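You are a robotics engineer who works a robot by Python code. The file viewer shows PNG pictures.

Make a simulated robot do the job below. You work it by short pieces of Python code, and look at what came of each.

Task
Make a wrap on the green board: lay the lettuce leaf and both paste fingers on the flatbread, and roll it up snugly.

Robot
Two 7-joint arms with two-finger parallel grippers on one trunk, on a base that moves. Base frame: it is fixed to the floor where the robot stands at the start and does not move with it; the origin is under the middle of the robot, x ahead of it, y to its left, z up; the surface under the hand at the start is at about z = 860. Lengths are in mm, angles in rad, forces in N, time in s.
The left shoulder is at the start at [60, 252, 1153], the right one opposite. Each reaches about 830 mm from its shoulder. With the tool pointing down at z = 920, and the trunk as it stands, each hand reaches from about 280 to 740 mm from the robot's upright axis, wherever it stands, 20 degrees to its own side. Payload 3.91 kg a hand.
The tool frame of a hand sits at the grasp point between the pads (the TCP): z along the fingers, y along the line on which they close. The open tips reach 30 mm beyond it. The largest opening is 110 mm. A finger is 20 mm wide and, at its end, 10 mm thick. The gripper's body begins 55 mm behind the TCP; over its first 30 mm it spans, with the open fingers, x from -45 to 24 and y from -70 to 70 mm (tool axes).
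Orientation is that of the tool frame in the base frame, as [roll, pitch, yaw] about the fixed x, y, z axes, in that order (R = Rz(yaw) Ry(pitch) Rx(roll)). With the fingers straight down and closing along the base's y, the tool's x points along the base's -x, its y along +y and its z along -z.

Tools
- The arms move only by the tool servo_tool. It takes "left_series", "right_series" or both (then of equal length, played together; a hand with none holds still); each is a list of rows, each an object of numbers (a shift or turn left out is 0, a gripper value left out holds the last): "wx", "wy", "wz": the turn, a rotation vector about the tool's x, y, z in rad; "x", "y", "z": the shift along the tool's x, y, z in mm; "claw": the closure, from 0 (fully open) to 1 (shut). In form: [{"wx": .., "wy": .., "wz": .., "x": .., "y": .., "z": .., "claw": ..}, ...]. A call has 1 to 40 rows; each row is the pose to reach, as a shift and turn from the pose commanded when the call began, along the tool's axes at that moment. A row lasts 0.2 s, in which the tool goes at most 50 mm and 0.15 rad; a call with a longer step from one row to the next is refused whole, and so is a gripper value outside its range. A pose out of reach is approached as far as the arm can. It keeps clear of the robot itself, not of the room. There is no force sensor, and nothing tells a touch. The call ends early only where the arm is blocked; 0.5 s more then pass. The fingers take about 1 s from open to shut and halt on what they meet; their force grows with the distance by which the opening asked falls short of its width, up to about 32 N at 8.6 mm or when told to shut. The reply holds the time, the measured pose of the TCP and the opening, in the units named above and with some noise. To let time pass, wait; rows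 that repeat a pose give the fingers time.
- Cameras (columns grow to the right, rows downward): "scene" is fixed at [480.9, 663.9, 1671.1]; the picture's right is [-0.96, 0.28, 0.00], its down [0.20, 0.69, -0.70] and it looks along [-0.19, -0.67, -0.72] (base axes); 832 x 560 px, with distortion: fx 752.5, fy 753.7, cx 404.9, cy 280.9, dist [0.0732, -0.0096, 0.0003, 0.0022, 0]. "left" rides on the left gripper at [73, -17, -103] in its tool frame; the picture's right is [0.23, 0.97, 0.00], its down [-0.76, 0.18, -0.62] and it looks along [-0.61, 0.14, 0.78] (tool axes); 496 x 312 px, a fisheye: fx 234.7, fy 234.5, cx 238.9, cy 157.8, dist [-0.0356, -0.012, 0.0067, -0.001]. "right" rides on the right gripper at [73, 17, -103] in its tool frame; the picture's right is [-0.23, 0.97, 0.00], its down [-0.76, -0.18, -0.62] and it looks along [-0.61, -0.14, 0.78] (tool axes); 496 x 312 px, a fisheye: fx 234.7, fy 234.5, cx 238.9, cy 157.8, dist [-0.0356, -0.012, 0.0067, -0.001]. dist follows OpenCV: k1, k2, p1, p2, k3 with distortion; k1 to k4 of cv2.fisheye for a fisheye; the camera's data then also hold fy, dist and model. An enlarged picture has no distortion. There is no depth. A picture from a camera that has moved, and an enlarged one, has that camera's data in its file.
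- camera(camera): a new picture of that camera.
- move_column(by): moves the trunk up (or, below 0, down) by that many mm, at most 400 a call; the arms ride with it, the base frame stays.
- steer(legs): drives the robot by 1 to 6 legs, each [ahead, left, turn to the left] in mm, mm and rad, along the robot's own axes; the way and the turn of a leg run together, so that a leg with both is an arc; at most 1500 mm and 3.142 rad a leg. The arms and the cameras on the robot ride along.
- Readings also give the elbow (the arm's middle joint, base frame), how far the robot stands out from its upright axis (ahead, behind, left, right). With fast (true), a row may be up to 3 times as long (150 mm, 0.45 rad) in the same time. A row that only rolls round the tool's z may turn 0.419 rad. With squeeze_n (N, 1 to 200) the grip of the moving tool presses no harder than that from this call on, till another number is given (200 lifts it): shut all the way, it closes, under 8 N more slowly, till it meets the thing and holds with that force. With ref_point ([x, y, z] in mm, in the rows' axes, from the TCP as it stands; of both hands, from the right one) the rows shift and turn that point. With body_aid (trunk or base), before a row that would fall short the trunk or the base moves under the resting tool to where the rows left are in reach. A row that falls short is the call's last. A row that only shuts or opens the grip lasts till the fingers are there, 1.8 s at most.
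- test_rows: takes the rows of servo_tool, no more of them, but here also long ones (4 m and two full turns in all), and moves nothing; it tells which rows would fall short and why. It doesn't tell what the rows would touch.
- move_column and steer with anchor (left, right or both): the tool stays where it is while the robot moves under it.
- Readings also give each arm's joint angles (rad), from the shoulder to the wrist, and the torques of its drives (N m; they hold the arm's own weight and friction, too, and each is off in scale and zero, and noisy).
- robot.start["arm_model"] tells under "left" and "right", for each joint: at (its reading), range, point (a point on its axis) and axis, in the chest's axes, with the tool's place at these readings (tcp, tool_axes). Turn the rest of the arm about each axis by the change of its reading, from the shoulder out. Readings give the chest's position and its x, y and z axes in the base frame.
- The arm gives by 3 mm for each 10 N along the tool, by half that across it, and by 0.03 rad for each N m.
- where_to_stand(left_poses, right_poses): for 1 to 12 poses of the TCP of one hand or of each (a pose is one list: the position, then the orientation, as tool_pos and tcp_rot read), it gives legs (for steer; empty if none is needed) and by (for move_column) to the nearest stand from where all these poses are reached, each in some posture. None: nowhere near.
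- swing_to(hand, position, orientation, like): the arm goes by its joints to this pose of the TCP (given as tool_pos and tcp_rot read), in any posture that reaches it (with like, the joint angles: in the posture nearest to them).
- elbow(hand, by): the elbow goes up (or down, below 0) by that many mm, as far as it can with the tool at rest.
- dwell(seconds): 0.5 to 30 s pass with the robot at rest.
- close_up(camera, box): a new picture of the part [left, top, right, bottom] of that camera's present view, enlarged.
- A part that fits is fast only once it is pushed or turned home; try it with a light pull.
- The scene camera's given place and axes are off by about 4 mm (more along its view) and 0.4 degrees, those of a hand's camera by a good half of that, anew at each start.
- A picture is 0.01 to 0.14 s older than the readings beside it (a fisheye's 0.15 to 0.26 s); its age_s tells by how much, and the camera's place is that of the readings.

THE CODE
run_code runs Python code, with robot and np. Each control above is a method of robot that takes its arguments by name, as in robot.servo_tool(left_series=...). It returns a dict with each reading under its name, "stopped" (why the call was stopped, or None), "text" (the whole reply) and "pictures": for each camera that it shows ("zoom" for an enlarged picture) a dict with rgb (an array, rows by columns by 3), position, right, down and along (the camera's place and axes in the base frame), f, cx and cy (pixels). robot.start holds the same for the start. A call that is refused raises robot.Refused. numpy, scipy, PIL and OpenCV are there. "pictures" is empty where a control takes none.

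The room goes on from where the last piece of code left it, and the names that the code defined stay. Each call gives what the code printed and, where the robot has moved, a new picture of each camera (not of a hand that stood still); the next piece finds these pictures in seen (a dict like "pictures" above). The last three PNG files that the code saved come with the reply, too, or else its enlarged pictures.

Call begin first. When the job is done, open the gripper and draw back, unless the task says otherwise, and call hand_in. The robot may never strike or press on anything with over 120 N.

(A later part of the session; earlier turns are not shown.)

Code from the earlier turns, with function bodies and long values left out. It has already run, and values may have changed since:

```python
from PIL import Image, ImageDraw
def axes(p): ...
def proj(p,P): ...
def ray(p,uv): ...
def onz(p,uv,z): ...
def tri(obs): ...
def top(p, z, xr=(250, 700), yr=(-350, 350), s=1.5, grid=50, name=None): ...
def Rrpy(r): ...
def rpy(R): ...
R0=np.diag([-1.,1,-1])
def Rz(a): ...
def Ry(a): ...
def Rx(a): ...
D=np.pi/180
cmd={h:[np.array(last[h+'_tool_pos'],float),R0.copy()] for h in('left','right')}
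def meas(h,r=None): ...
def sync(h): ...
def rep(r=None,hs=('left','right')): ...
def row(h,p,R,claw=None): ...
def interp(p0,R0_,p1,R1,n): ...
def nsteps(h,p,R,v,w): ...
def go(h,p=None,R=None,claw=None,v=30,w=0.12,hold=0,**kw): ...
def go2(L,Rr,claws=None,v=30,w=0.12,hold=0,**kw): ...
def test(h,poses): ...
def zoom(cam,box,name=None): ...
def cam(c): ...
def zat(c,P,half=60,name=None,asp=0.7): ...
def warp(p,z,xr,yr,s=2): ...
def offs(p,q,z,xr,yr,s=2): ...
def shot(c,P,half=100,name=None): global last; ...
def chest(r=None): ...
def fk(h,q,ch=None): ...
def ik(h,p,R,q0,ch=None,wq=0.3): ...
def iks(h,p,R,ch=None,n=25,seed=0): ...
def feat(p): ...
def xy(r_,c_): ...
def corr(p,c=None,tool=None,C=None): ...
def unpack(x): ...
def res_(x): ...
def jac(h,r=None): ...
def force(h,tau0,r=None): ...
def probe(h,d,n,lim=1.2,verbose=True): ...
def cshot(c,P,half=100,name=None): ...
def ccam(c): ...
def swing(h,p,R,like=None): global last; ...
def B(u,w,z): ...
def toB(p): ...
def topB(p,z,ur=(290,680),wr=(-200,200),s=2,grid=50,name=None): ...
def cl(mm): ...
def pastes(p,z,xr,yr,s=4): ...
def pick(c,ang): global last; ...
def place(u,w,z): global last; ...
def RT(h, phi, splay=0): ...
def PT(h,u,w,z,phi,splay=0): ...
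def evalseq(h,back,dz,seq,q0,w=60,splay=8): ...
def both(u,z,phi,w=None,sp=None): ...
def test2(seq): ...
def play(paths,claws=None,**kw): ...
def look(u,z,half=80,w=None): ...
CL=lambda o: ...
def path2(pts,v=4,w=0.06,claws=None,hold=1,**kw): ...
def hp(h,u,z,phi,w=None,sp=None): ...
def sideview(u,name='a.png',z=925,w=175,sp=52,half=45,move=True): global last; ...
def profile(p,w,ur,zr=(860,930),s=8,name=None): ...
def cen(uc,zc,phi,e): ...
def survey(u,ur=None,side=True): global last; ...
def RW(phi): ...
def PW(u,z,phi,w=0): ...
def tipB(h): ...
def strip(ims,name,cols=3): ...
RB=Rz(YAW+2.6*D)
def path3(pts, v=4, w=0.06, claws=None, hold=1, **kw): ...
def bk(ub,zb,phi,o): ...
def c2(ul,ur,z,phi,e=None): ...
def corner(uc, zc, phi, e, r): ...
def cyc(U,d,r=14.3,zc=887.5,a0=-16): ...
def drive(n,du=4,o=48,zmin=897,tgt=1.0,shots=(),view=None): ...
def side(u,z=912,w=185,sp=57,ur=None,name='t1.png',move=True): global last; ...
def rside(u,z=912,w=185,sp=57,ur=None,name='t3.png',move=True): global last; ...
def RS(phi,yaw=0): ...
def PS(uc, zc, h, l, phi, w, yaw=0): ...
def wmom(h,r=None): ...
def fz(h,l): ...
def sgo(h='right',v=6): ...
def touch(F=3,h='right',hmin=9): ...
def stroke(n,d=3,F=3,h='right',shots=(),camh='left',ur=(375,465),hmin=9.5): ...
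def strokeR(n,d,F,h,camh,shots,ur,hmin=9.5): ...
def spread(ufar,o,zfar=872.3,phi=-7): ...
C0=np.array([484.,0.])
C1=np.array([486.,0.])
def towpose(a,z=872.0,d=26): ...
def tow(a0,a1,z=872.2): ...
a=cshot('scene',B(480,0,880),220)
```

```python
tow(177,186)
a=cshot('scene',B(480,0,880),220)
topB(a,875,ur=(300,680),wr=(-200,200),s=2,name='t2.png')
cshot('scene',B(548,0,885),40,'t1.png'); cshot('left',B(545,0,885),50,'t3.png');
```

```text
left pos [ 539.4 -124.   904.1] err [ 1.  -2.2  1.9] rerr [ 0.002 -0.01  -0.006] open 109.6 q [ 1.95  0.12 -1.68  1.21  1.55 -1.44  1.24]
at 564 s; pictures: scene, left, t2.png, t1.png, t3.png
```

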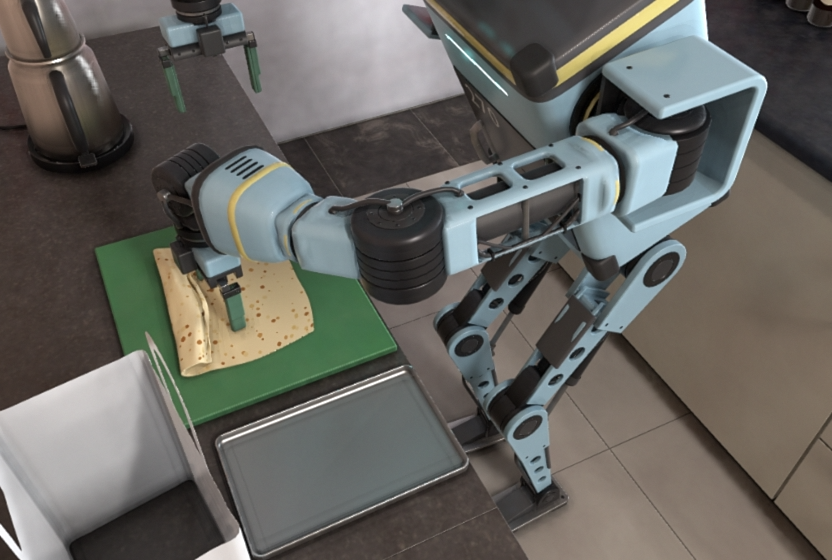

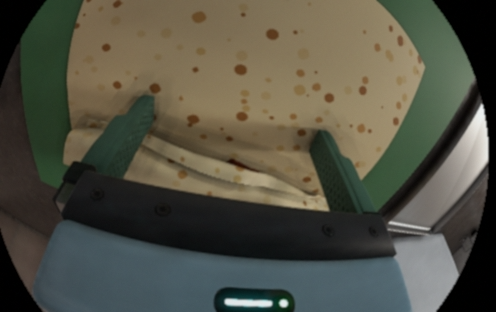

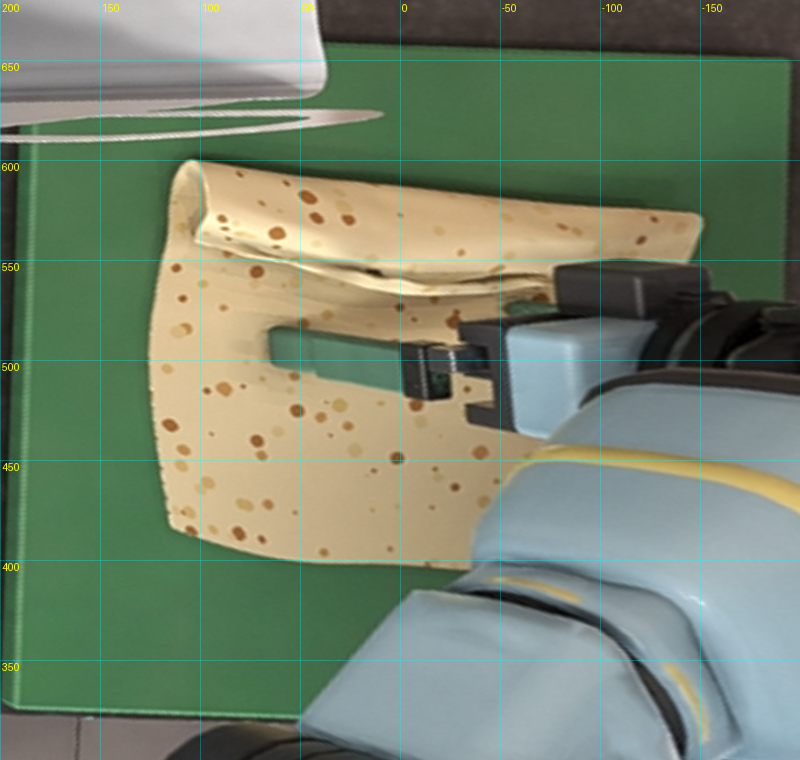

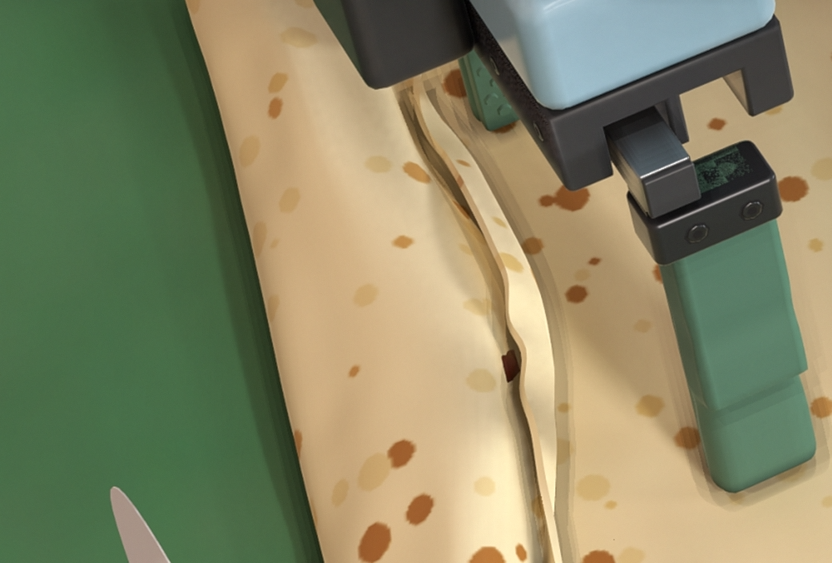

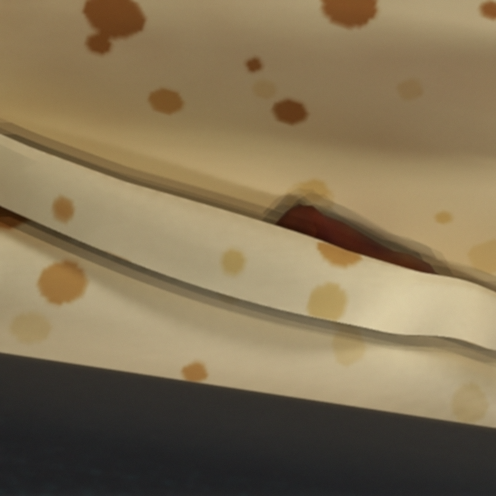

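```python
P0=B(390,-1.5,0).copy()
RB=RB@Rz(-2.6*D); OB=P0-RB@np.array([390,-1.5,0.])
print(OB,np.arctan2(RB[1,0],RB[0,0]))
p,R=cmd['left']
go('left',p-85*RB[:,0],R,v=5,hold=1); rep(hs=['left'])
a=cshot('scene',B(420,0,880),200)
topB(a,873,ur=(270,560),wr=(-200,200),s=2,name='t2.png')
b=cshot('left',B(330,0,875),140,'t1.png')
topB(b,873,ur=(270,420),wr=(-150,150),s=3,grid=10,name='t3.png');
```

```text
[  34.89252399 -212.65488679    0.        ] 0.16231562043547268
left pos [ 456.2 -137.1  905. ] err [ 1.6 -1.5  2.8] rerr [ 0.003 -0.005  0.   ] open 110.0 q [ 1.97  0.24 -1.7   1.61  1.52 -1.43  1.54]
at 567 s; pictures: scene, left, t2.png, t1.png, t3.png
```

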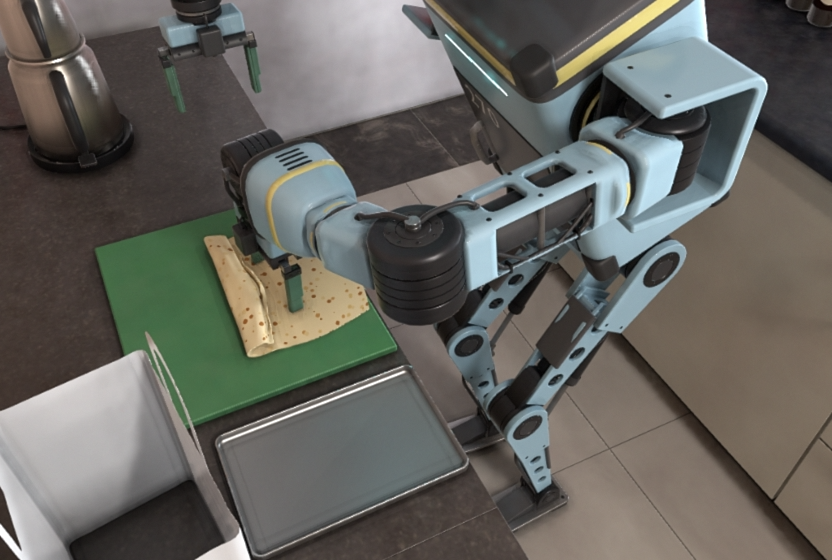

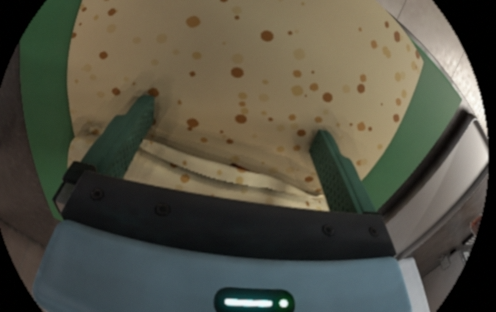

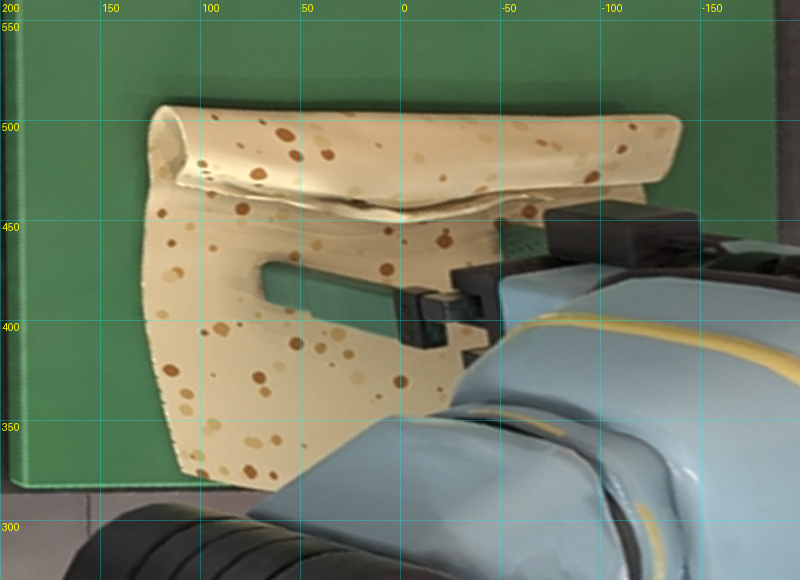

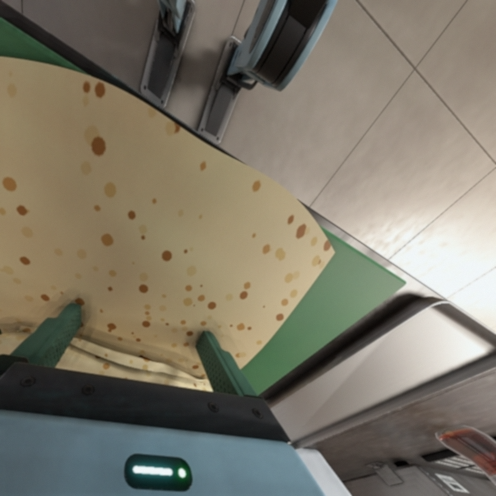

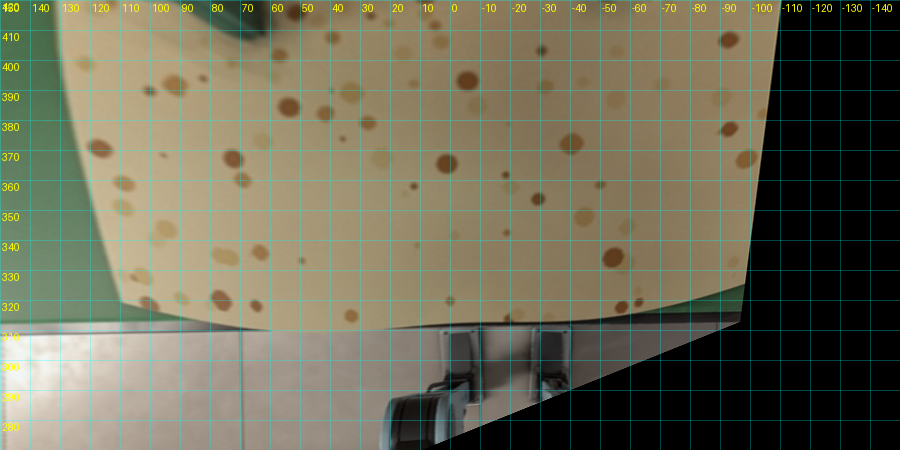

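```python
p,R=cmd['left']
go('left',p-16*RB[:,0]-3*RB[:,1],R,v=4,hold=1)
p,R=cmd['left']
go('left',p+[0,0,10],R,v=4); go('left',p+[0,0,80],R,v=20)
go('left',*hp('left',460,965,0,150,20),v=20,w=0.14)
go('right',*hp('right',460,965,0,150,20),v=20,w=0.1)
go2(hp('left',460,945,0,185,45),hp('right',460,945,0,185,45),v=20,w=0.1)
go2(hp('left',478,912,0,185,57),hp('right',478,912,0,185,57),v=12,w=0.08,hold=1)
last=robot.dwell(seconds=0.5)
strip([side(465,move=False,name=None),rside(465,move=False,name=None)],'t1.png',1)
a=cshot('scene',B(420,0,880),200)
topB(a,873,ur=(270,560),wr=(-200,200),s=2,name='t2.png')
cshot('scene',B(450,0,885),80,'t3.png');
```

```text
at 579 s; pictures: scene, right, left, t1.png, t2.png, t3.png
```

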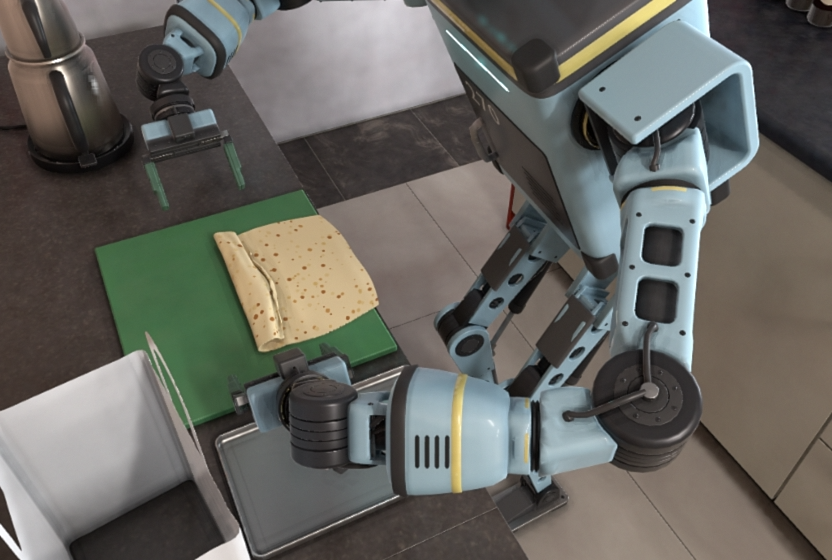

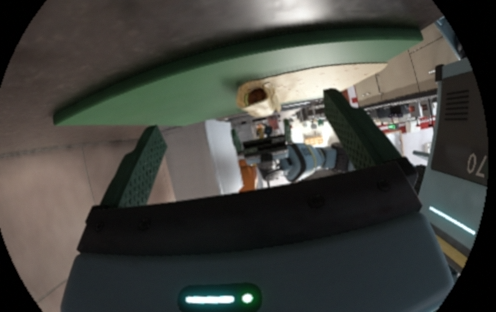

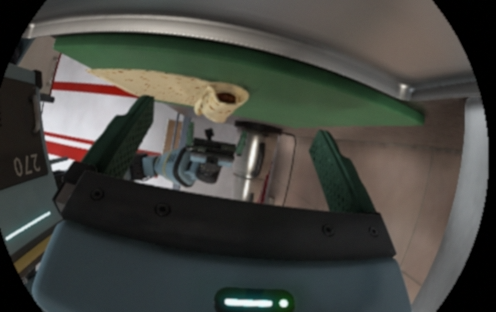

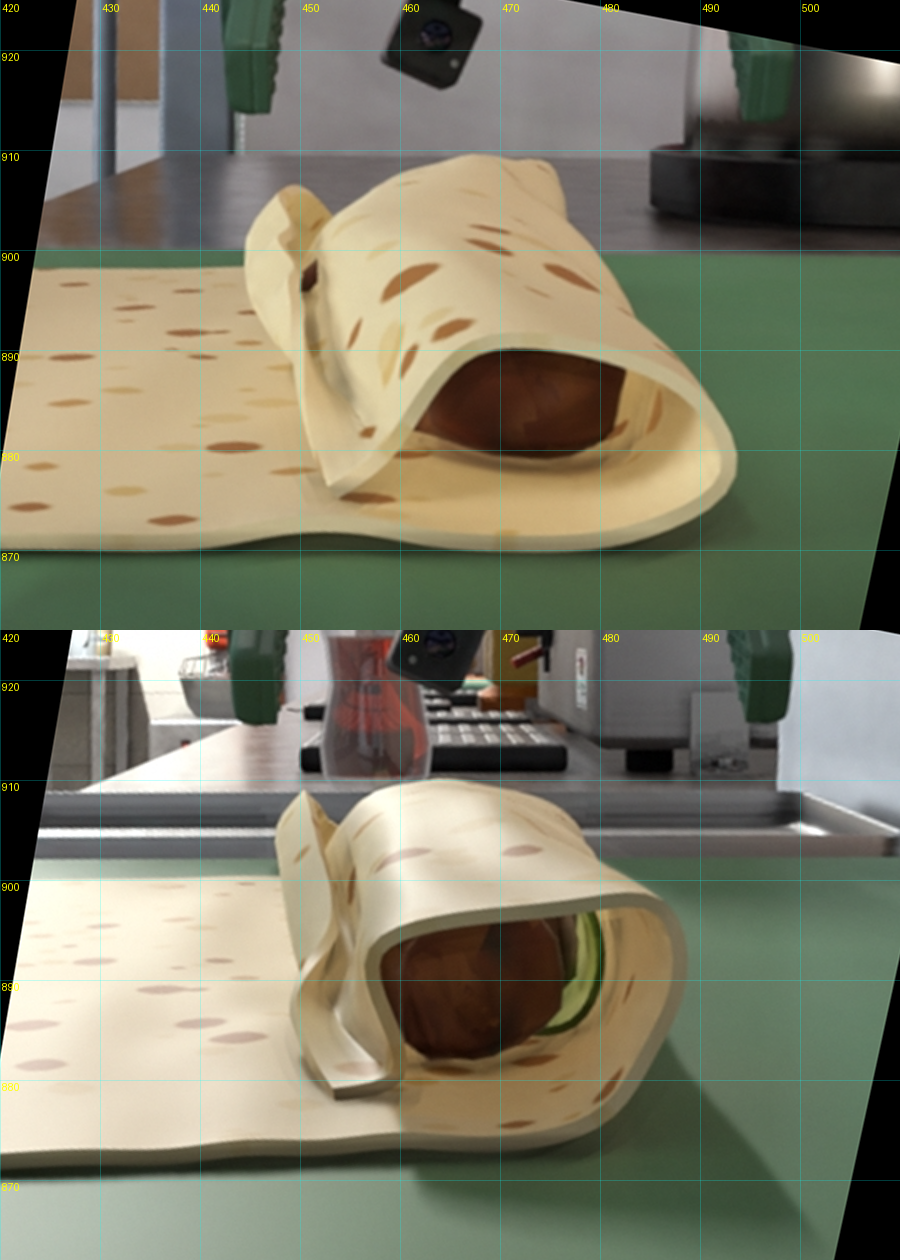

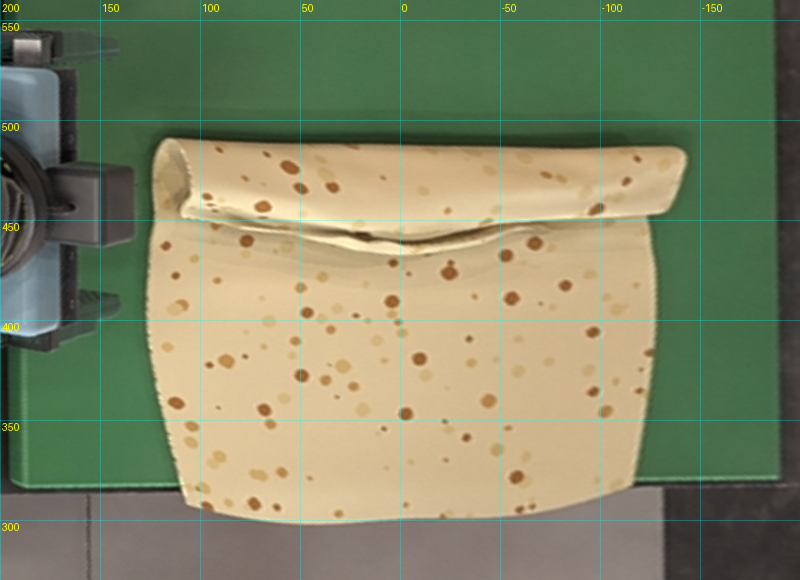

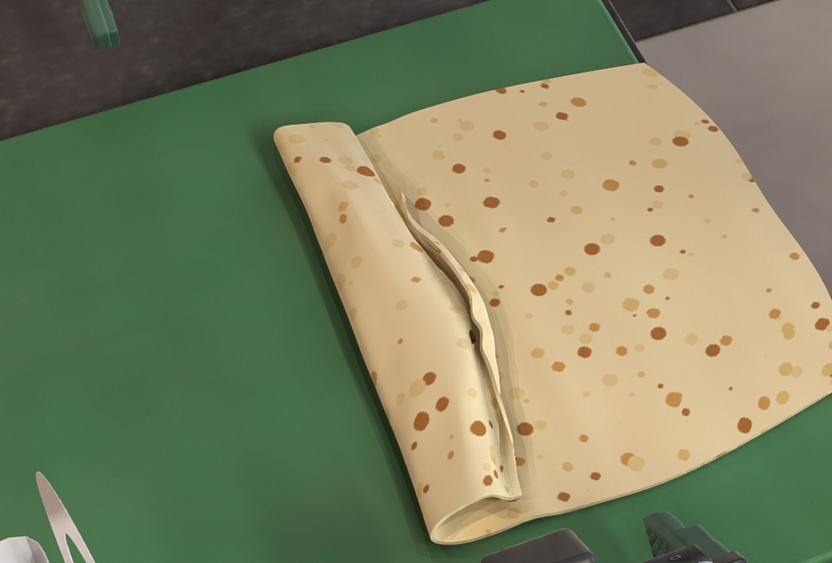

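```python
go2(hp('left',478,965,0,160,25),hp('right',478,965,0,160,25),v=20,w=0.1)
WG=52;SP=9
go2(*both(420,980,10),v=20,w=0.1,claws={'left':cl(40),'right':cl(40)})
print(last['text'])
last=robot.steer(legs=[[-69,0,0]]); sync('left');sync('right')
print(last['text'])
print(test2([(340,960,20),(298,900,45),(298,877,45),(317,876.5,45),(310,895,42),(295,915,35),(285,930,30),(300,955,22)]))
```

```text
time_s: 582.7
left_tool_pos: [435.5, -91.5, 1008.9]
left_tcp_rot: [2.963, 0.156, 1.704]
left_opening: 40.1
left_joint angles: [2.086, 0.503, -1.573, 1.944, 1.504, -1.401, -0.129]
left_joint torques: [19.41, 0.63, 6.07, -0.87, -0.05, 0.13, -0.05]
left_elbow: [283.0, 218.8, 1189.6]
right_tool_pos: [453.3, -201.2, 1008.9]
right_tcp_rot: [-2.967, 0.152, -1.381]
right_opening: 40.0
right_joint angles: [2.258, 0.487, -1.77, 1.941, 1.609, -1.241, -0.134]
right_joint torques: [23.25, 2.08, 6.38, -3.27, -0.07, 0.26, 0.03]
right_elbow: [401.3, -542.7, 1235.9]
left joints allow a turn about the tool's z of: [2.793, -3.142]
right joints allow a turn about the tool's z of: [3.142, -2.793]
trunk travel left (down, up): [-421.0, 94.0]
robot x, y, heading: [-11.0, -218.5, 0.163]
stands out: [511.0, 281.0, 444.0, 447.0]
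chest position: [25.8, -214.4, 1168.4]
chest axes: [[0.8989, 0.1465, -0.4129], [-0.1609, 0.987, -0.0001], [0.4075, 0.0665, 0.9108]]
time_s: 584.3
left_tool_pos: [368.2, -102.5, 1009.9]
left_tcp_rot: [2.964, 0.158, 1.704]
left_opening: 40.1
left_joint angles: [2.082, 0.503, -1.571, 1.946, 1.504, -1.401, -0.129]
left_joint torques: [20.43, 0.45, 5.95, -0.55, -0.04, 0.06, -0.02]
left_elbow: [214.9, 208.0, 1186.9]
right_tool_pos: [386.4, -211.9, 1008.2]
right_tcp_rot: [-2.969, 0.156, -1.379]
right_opening: 40.0
right_joint angles: [2.257, 0.49, -1.77, 1.941, 1.609, -1.239, -0.136]
right_joint torques: [23.79, 1.0, 6.03, -3.54, 0.02, 0.1, -0.05]
right_elbow: [330.1, -551.2, 1234.0]
trunk travel left (down, up): [-422.0, 92.0]
robot x, y, heading: [-83.3, -233.9, 0.164]
stands out: [512.0, 281.0, 444.0, 448.0]
chest position: [-41.0, -224.5, 1168.6]
chest axes: [[0.8986, 0.1465, -0.4135], [-0.1609, 0.987, 0.0], [0.4081, 0.0665, 0.9105]]
every row is in reach
at 584 s; pictures: scene, right, left
```

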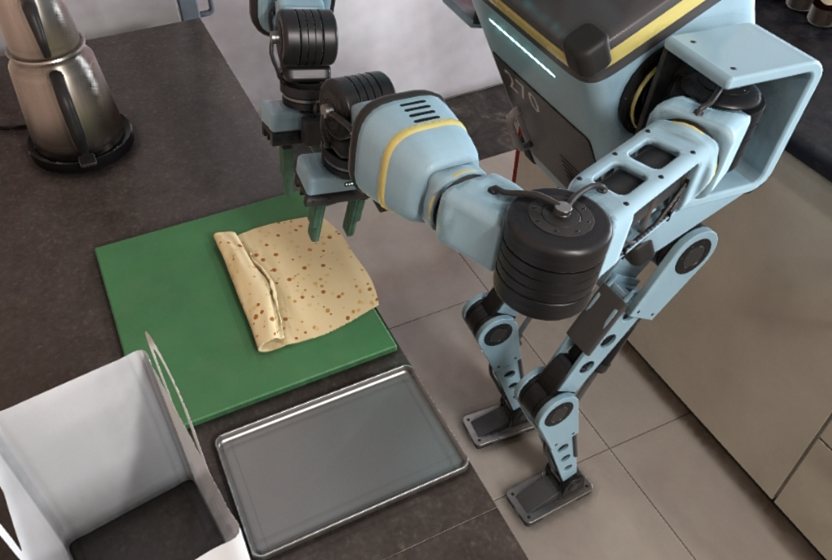

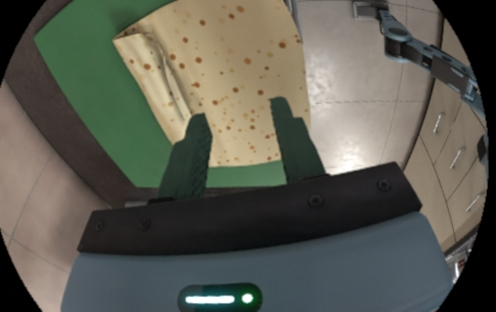

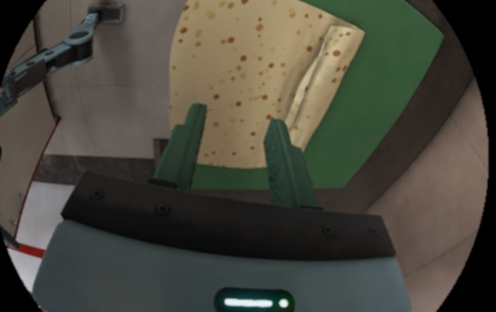

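```python
path2([(340,960,20),(298,905,45)],v=15,w=0.1)
path2([(298,877,45)],v=6)
path2([(317,876.5,45)],v=4)
last=robot.dwell(seconds=0.5)
print(tipB('left'),tipB('right')); rep()
look(312,875,55);
```

```text
[318.46585788  50.58736459 874.71068446] [317.38803247 -52.43215351 879.13805833]
left pos [ 319.6 -110.   895.7] err [ 1.7 -1.1 -1.8] rerr [-0.002  0.002  0.001] open 40.1 q [ 1.88  0.45 -1.97  2.33  0.39 -1.51  0.44]
right pos [ 336.6 -221.2  900. ] err [ 0.4 -0.4  2.5] rerr [ 0.003 -0.003  0.001] open 40.0 q [ 2.05  0.37 -2.12  2.34  0.44 -1.44  0.61]
at 590 s; pictures: scene, right, left, h.png
```

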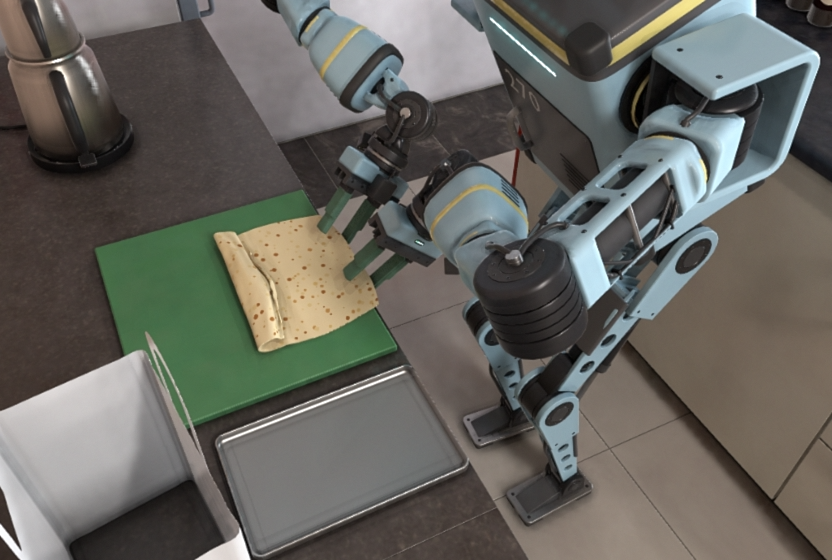

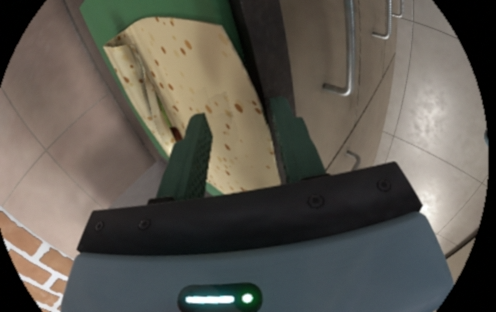

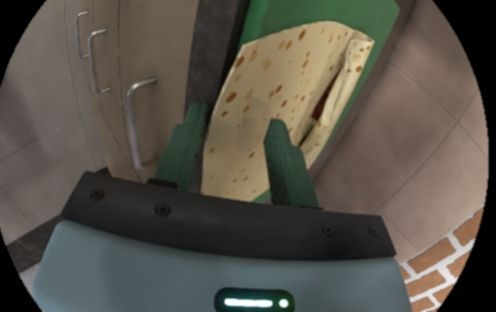

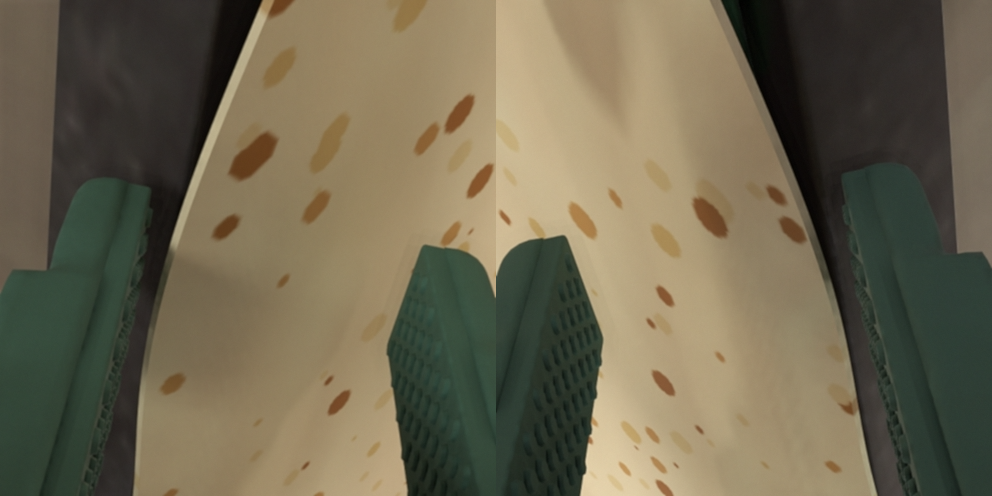

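```python
E_=[]
for i in range(3):
    last=robot.dwell(seconds=0.5); E_.append([tipB('left'),tipB('right')])
print(np.array(E_).round(1))
a=cshot('left',B(452,10,885),70); b=cshot('right',B(452,10,885),70)
Image.fromarray(np.hstack([np.rot90(a['rgb'],1),np.rot90(b['rgb'],-1)])).save('h.png')
```

```text
[[[318.4  50.6 874.7]
  [317.3 -52.4 879.1]]

 [[318.4  50.6 874.7]
  [317.3 -52.3 879.1]]

 [[318.4  50.6 874.7]
  [317.3 -52.3 879.1]]]
at 591 s; pictures: scene, h.png
```

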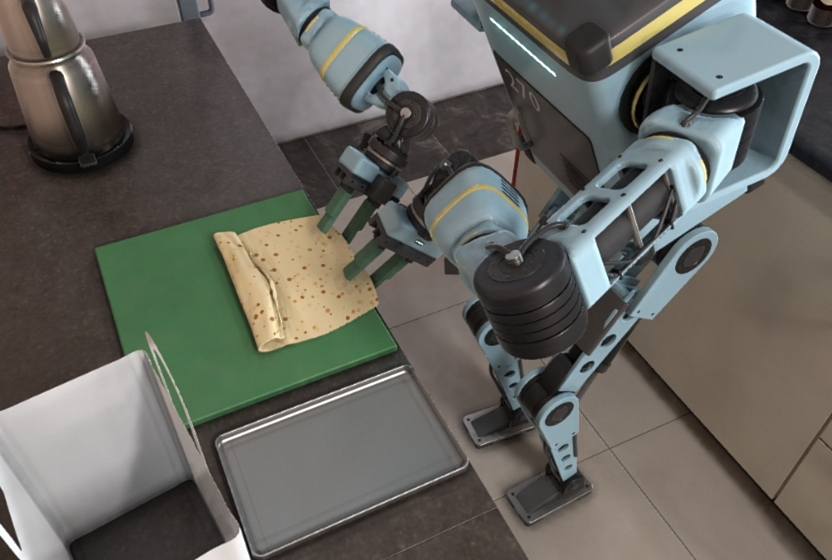

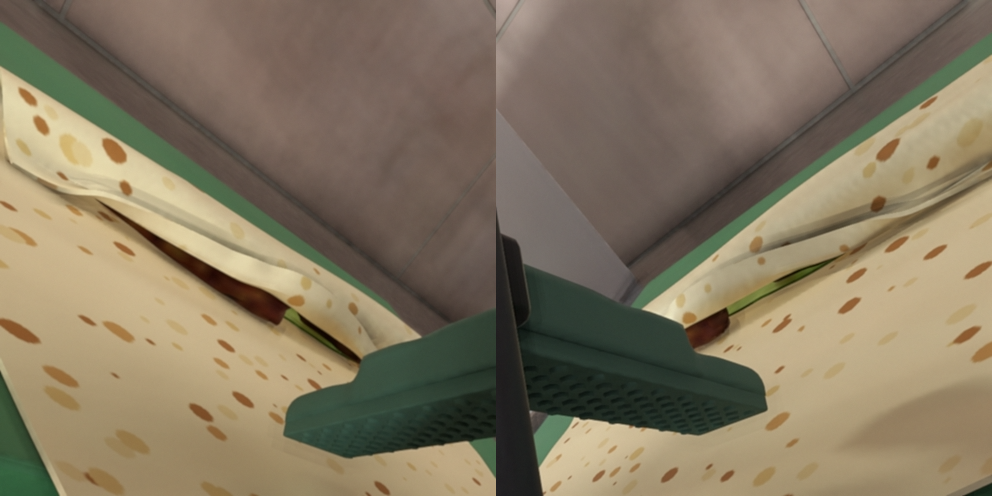

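```python
path3([((316.5,878.3,45),(318.5,875.0,45))],v=2)
print(tipB('left'),tipB('right'))
go2(tuple(cmd['left']),tuple(cmd['right']),claws={'left':cl(14),'right':cl(14)},hold=2,squeeze_n=6)
go2(tuple(cmd['left']),tuple(cmd['right']),claws={'left':1,'right':1},hold=5,squeeze_n=6)
rep(); print(tipB('left'),tipB('right'))
look(312,877,55);
```

```text
[317.83336464  51.66178373 877.41549032] [318.8053978  -53.67757534 876.23805833]
left pos [ 318.8 -109.   898.5] err [ 1.4 -0.1 -0.8] rerr [-0.002  0.002  0.   ] open 2.0 q [ 1.88  0.45 -1.96  2.34  0.4  -1.52  0.44]
right pos [ 338.2 -222.3  897.1] err [ 0.5 -1.8  1.1] rerr [ 0.003 -0.003  0.001] open 1.8 q [ 2.05  0.37 -2.12  2.33  0.44 -1.44  0.61]
[317.83325829  51.68259449 877.51068446] [318.78923741 -53.77626091 876.23805833]
at 597 s; pictures: scene, right, left, h.png
```

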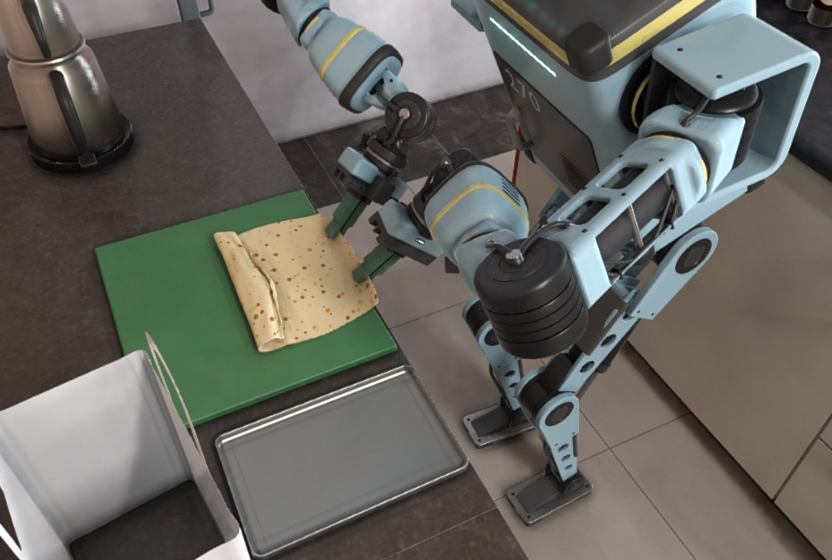

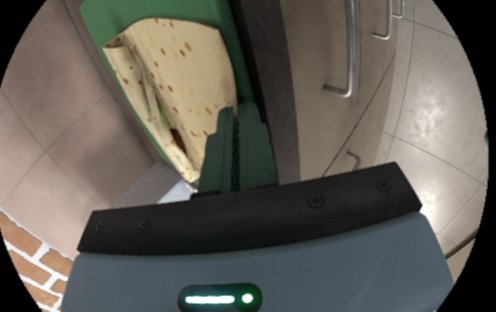

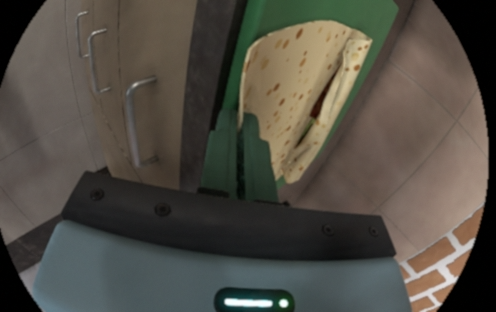

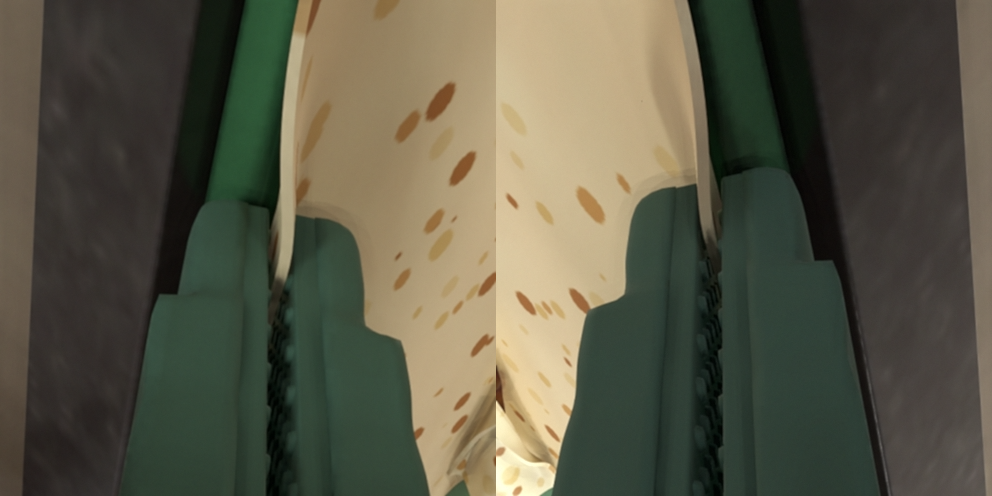

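```python
path2([(316,884,45),(308,896,43),(293,912,38),(282,926,34)],v=4,w=0.05)
last=robot.dwell(seconds=0.5)
print(tipB('left'),tipB('right'),last['left_opening'],last['right_opening'])
a=cshot('scene',B(390,0,890),150,'t1.png')
topB(a,875,ur=(270,560),wr=(-200,200),s=2,name='t2.png');
```

```text
[281.69707631  53.52380168 925.25881836] [282.23022833 -53.46420017 927.66855413] 1.7 1.8
at 602 s; pictures: scene, right, left, t1.png, t2.png
```

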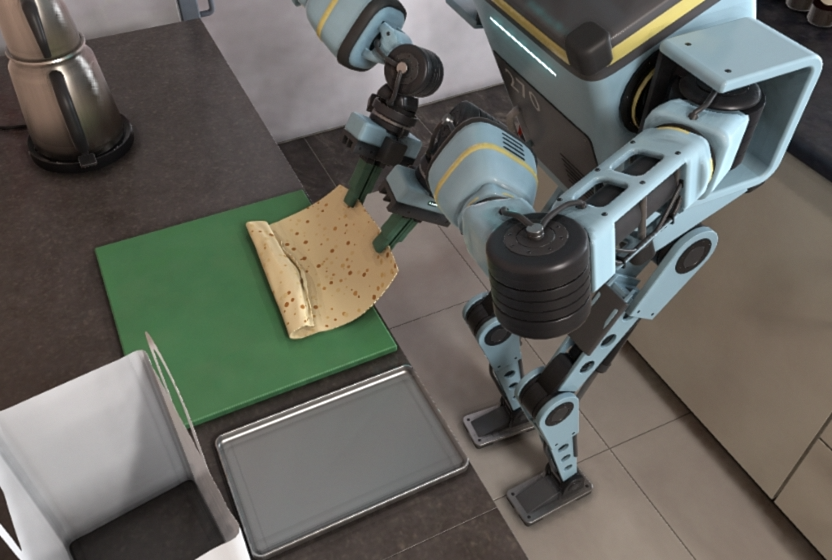

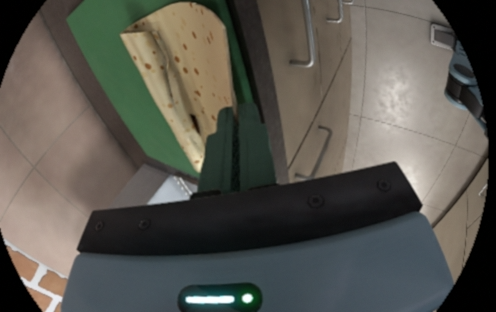

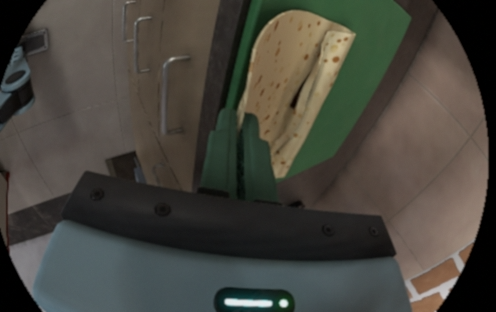

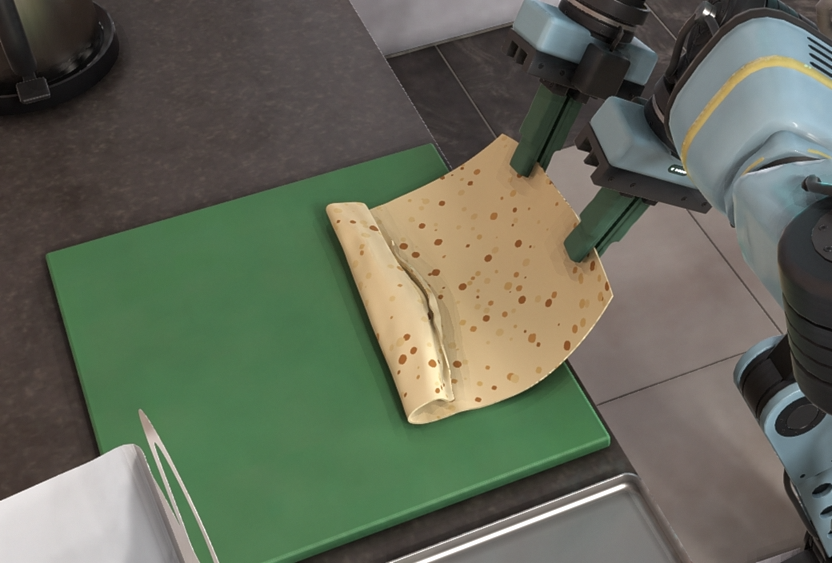

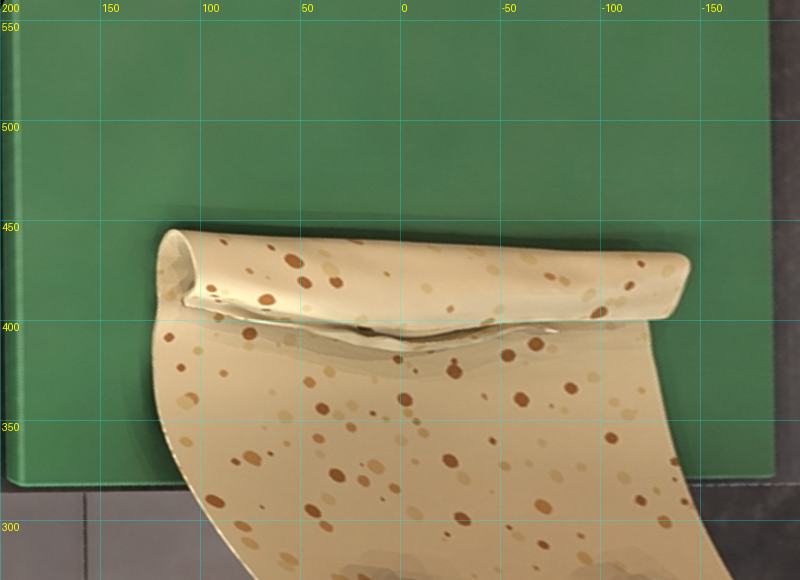

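```python
def lr(u,z,phi,du=2,dz=-2): return ((u,z,phi),(u+du,z+dz,phi))
path3([lr(320,945,28),lr(351,970,17),lr(372,984,9)],v=6,w=0.05)
print(tipB('left'),tipB('right'))
last=robot.steer(legs=[[108,0,0]],anchor='both')
print(last['stopped'],last['robot x, y, heading'],toB([*last['robot x, y, heading'][:2],0]))
sync('left');sync('right')
print(tipB('left'),tipB('right'),last['left_opening'],last['right_opening'])
print(test2([(391,998,2),(429,996,-13),(455,986,-23),(478,970,-28),(494,950,-31),(501,936,-33)]))
a=cshot('scene',B(410,0,920),130,'t1.png')
```

```text
[371.94504132  50.15706128 983.12692297] [374.54314205 -52.94390129 982.5739693 ]
None [24.2, -212.7, 0.167] [-10.55926889   1.6834325    0.        ]
[372.35544466  52.73910427 982.54083005] [374.44637979 -53.21553207 982.72706631] 1.7 1.7
every row is in reach
at 610 s; pictures: scene, right, left, t1.png
```

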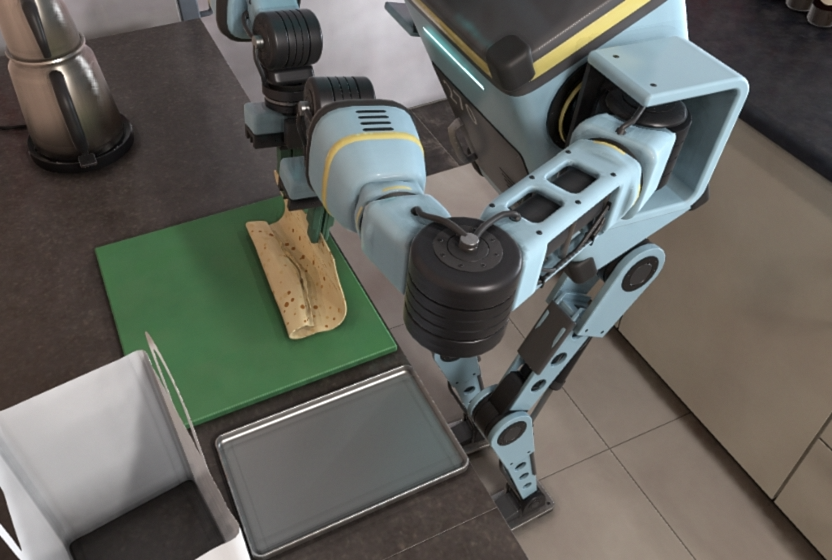

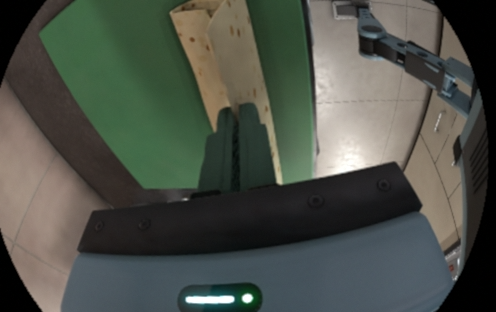

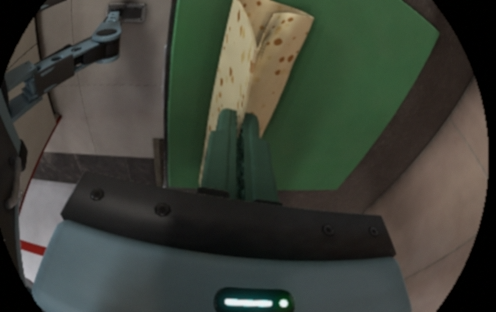

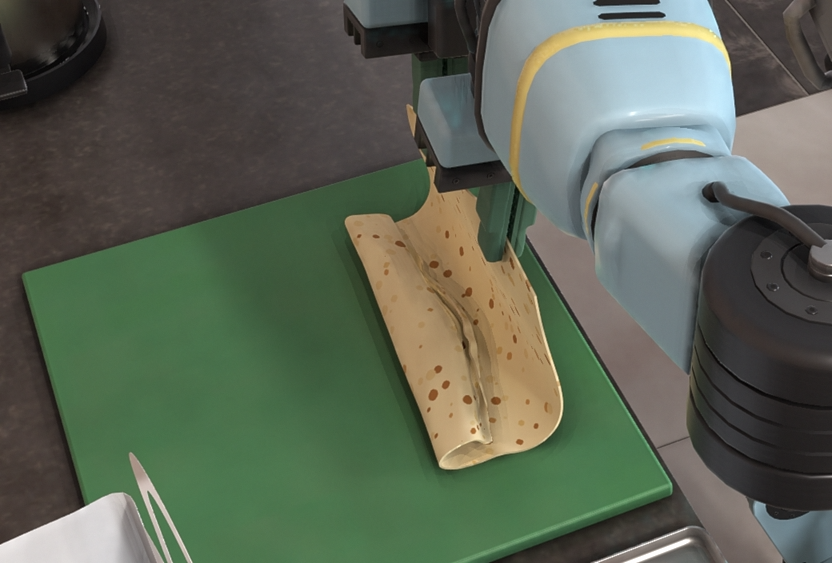

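```python
ims=[]
for seg in ([lr(391,996,2),lr(429,996,-13)],[lr(455,986,-23),lr(476,970,-28)]):
    path3(seg,v=5,w=0.05); last=robot.dwell(seconds=0.5)
    a=cshot('scene',B(425,110,900),70); ims.append(profile(a,122,(360,500),zr=(860,990),s=4))
strip(ims,'t2.png',2)
a=cshot('scene',B(430,20,910),130,'t1.png')
print(tipB('left'),tipB('right'),last['left_opening'],last['right_opening'],toB(last['left_elbow']))
```

```text
[476.21673938  52.13511493 969.83207244] [477.01158641 -50.1972681  967.66722157] 1.7 1.7 [ 371.45180359  316.5881808  1152.6       ]
at 617 s; pictures: scene, right, left, t2.png, t1.png
```

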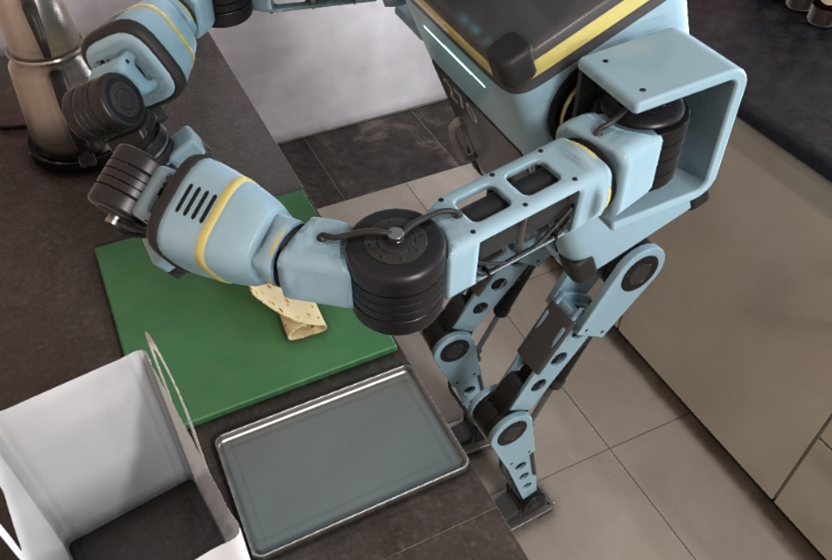

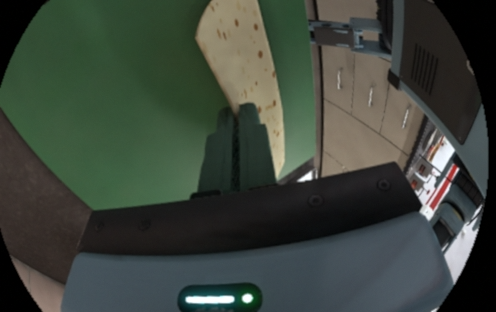

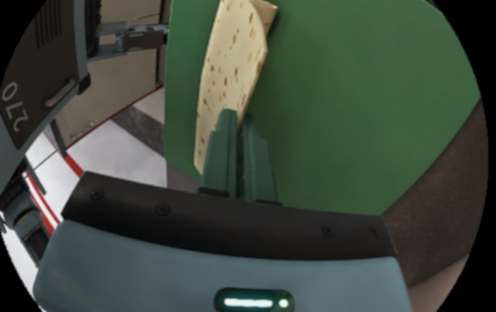

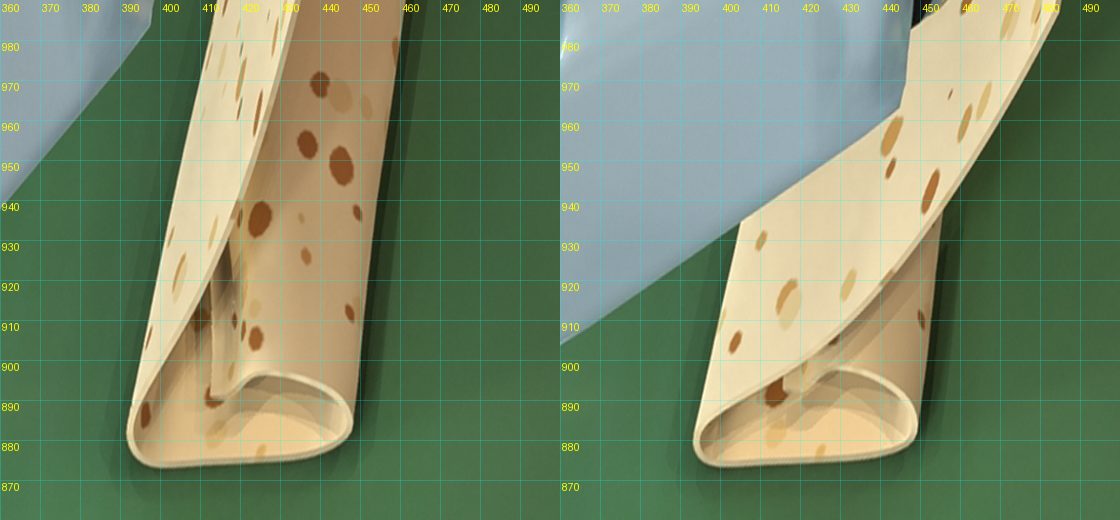

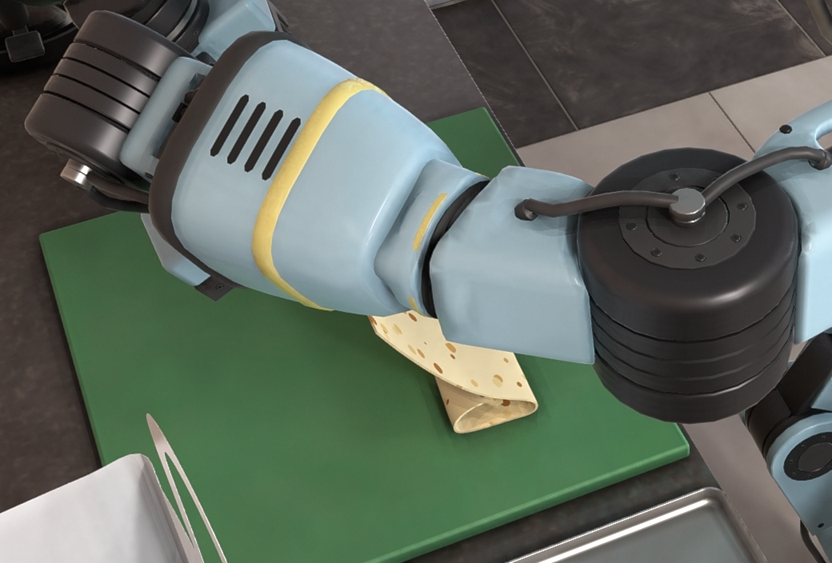

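```python
print(test2([(494,950,-31),(503,932,-35),(508,915,-38),(520,925,-33)]))
path3([lr(493,950,-31),lr(502,932,-35)],v=4,w=0.05); last=robot.dwell(seconds=0.5)
a=cshot('scene',B(425,110,900),70); im=profile(a,122,(360,500),zr=(860,990),s=4)
path3([lr(507,915,-37)],v=4,w=0.05); last=robot.dwell(seconds=0.5)
a=cshot('scene',B(425,110,900),70); strip([im,profile(a,122,(360,500),zr=(860,990),s=4)],'t2.png',2)
look(460,900,90);
```

```text
every row is in reach
at 623 s; pictures: scene, right, left, t2.png, h.png
```

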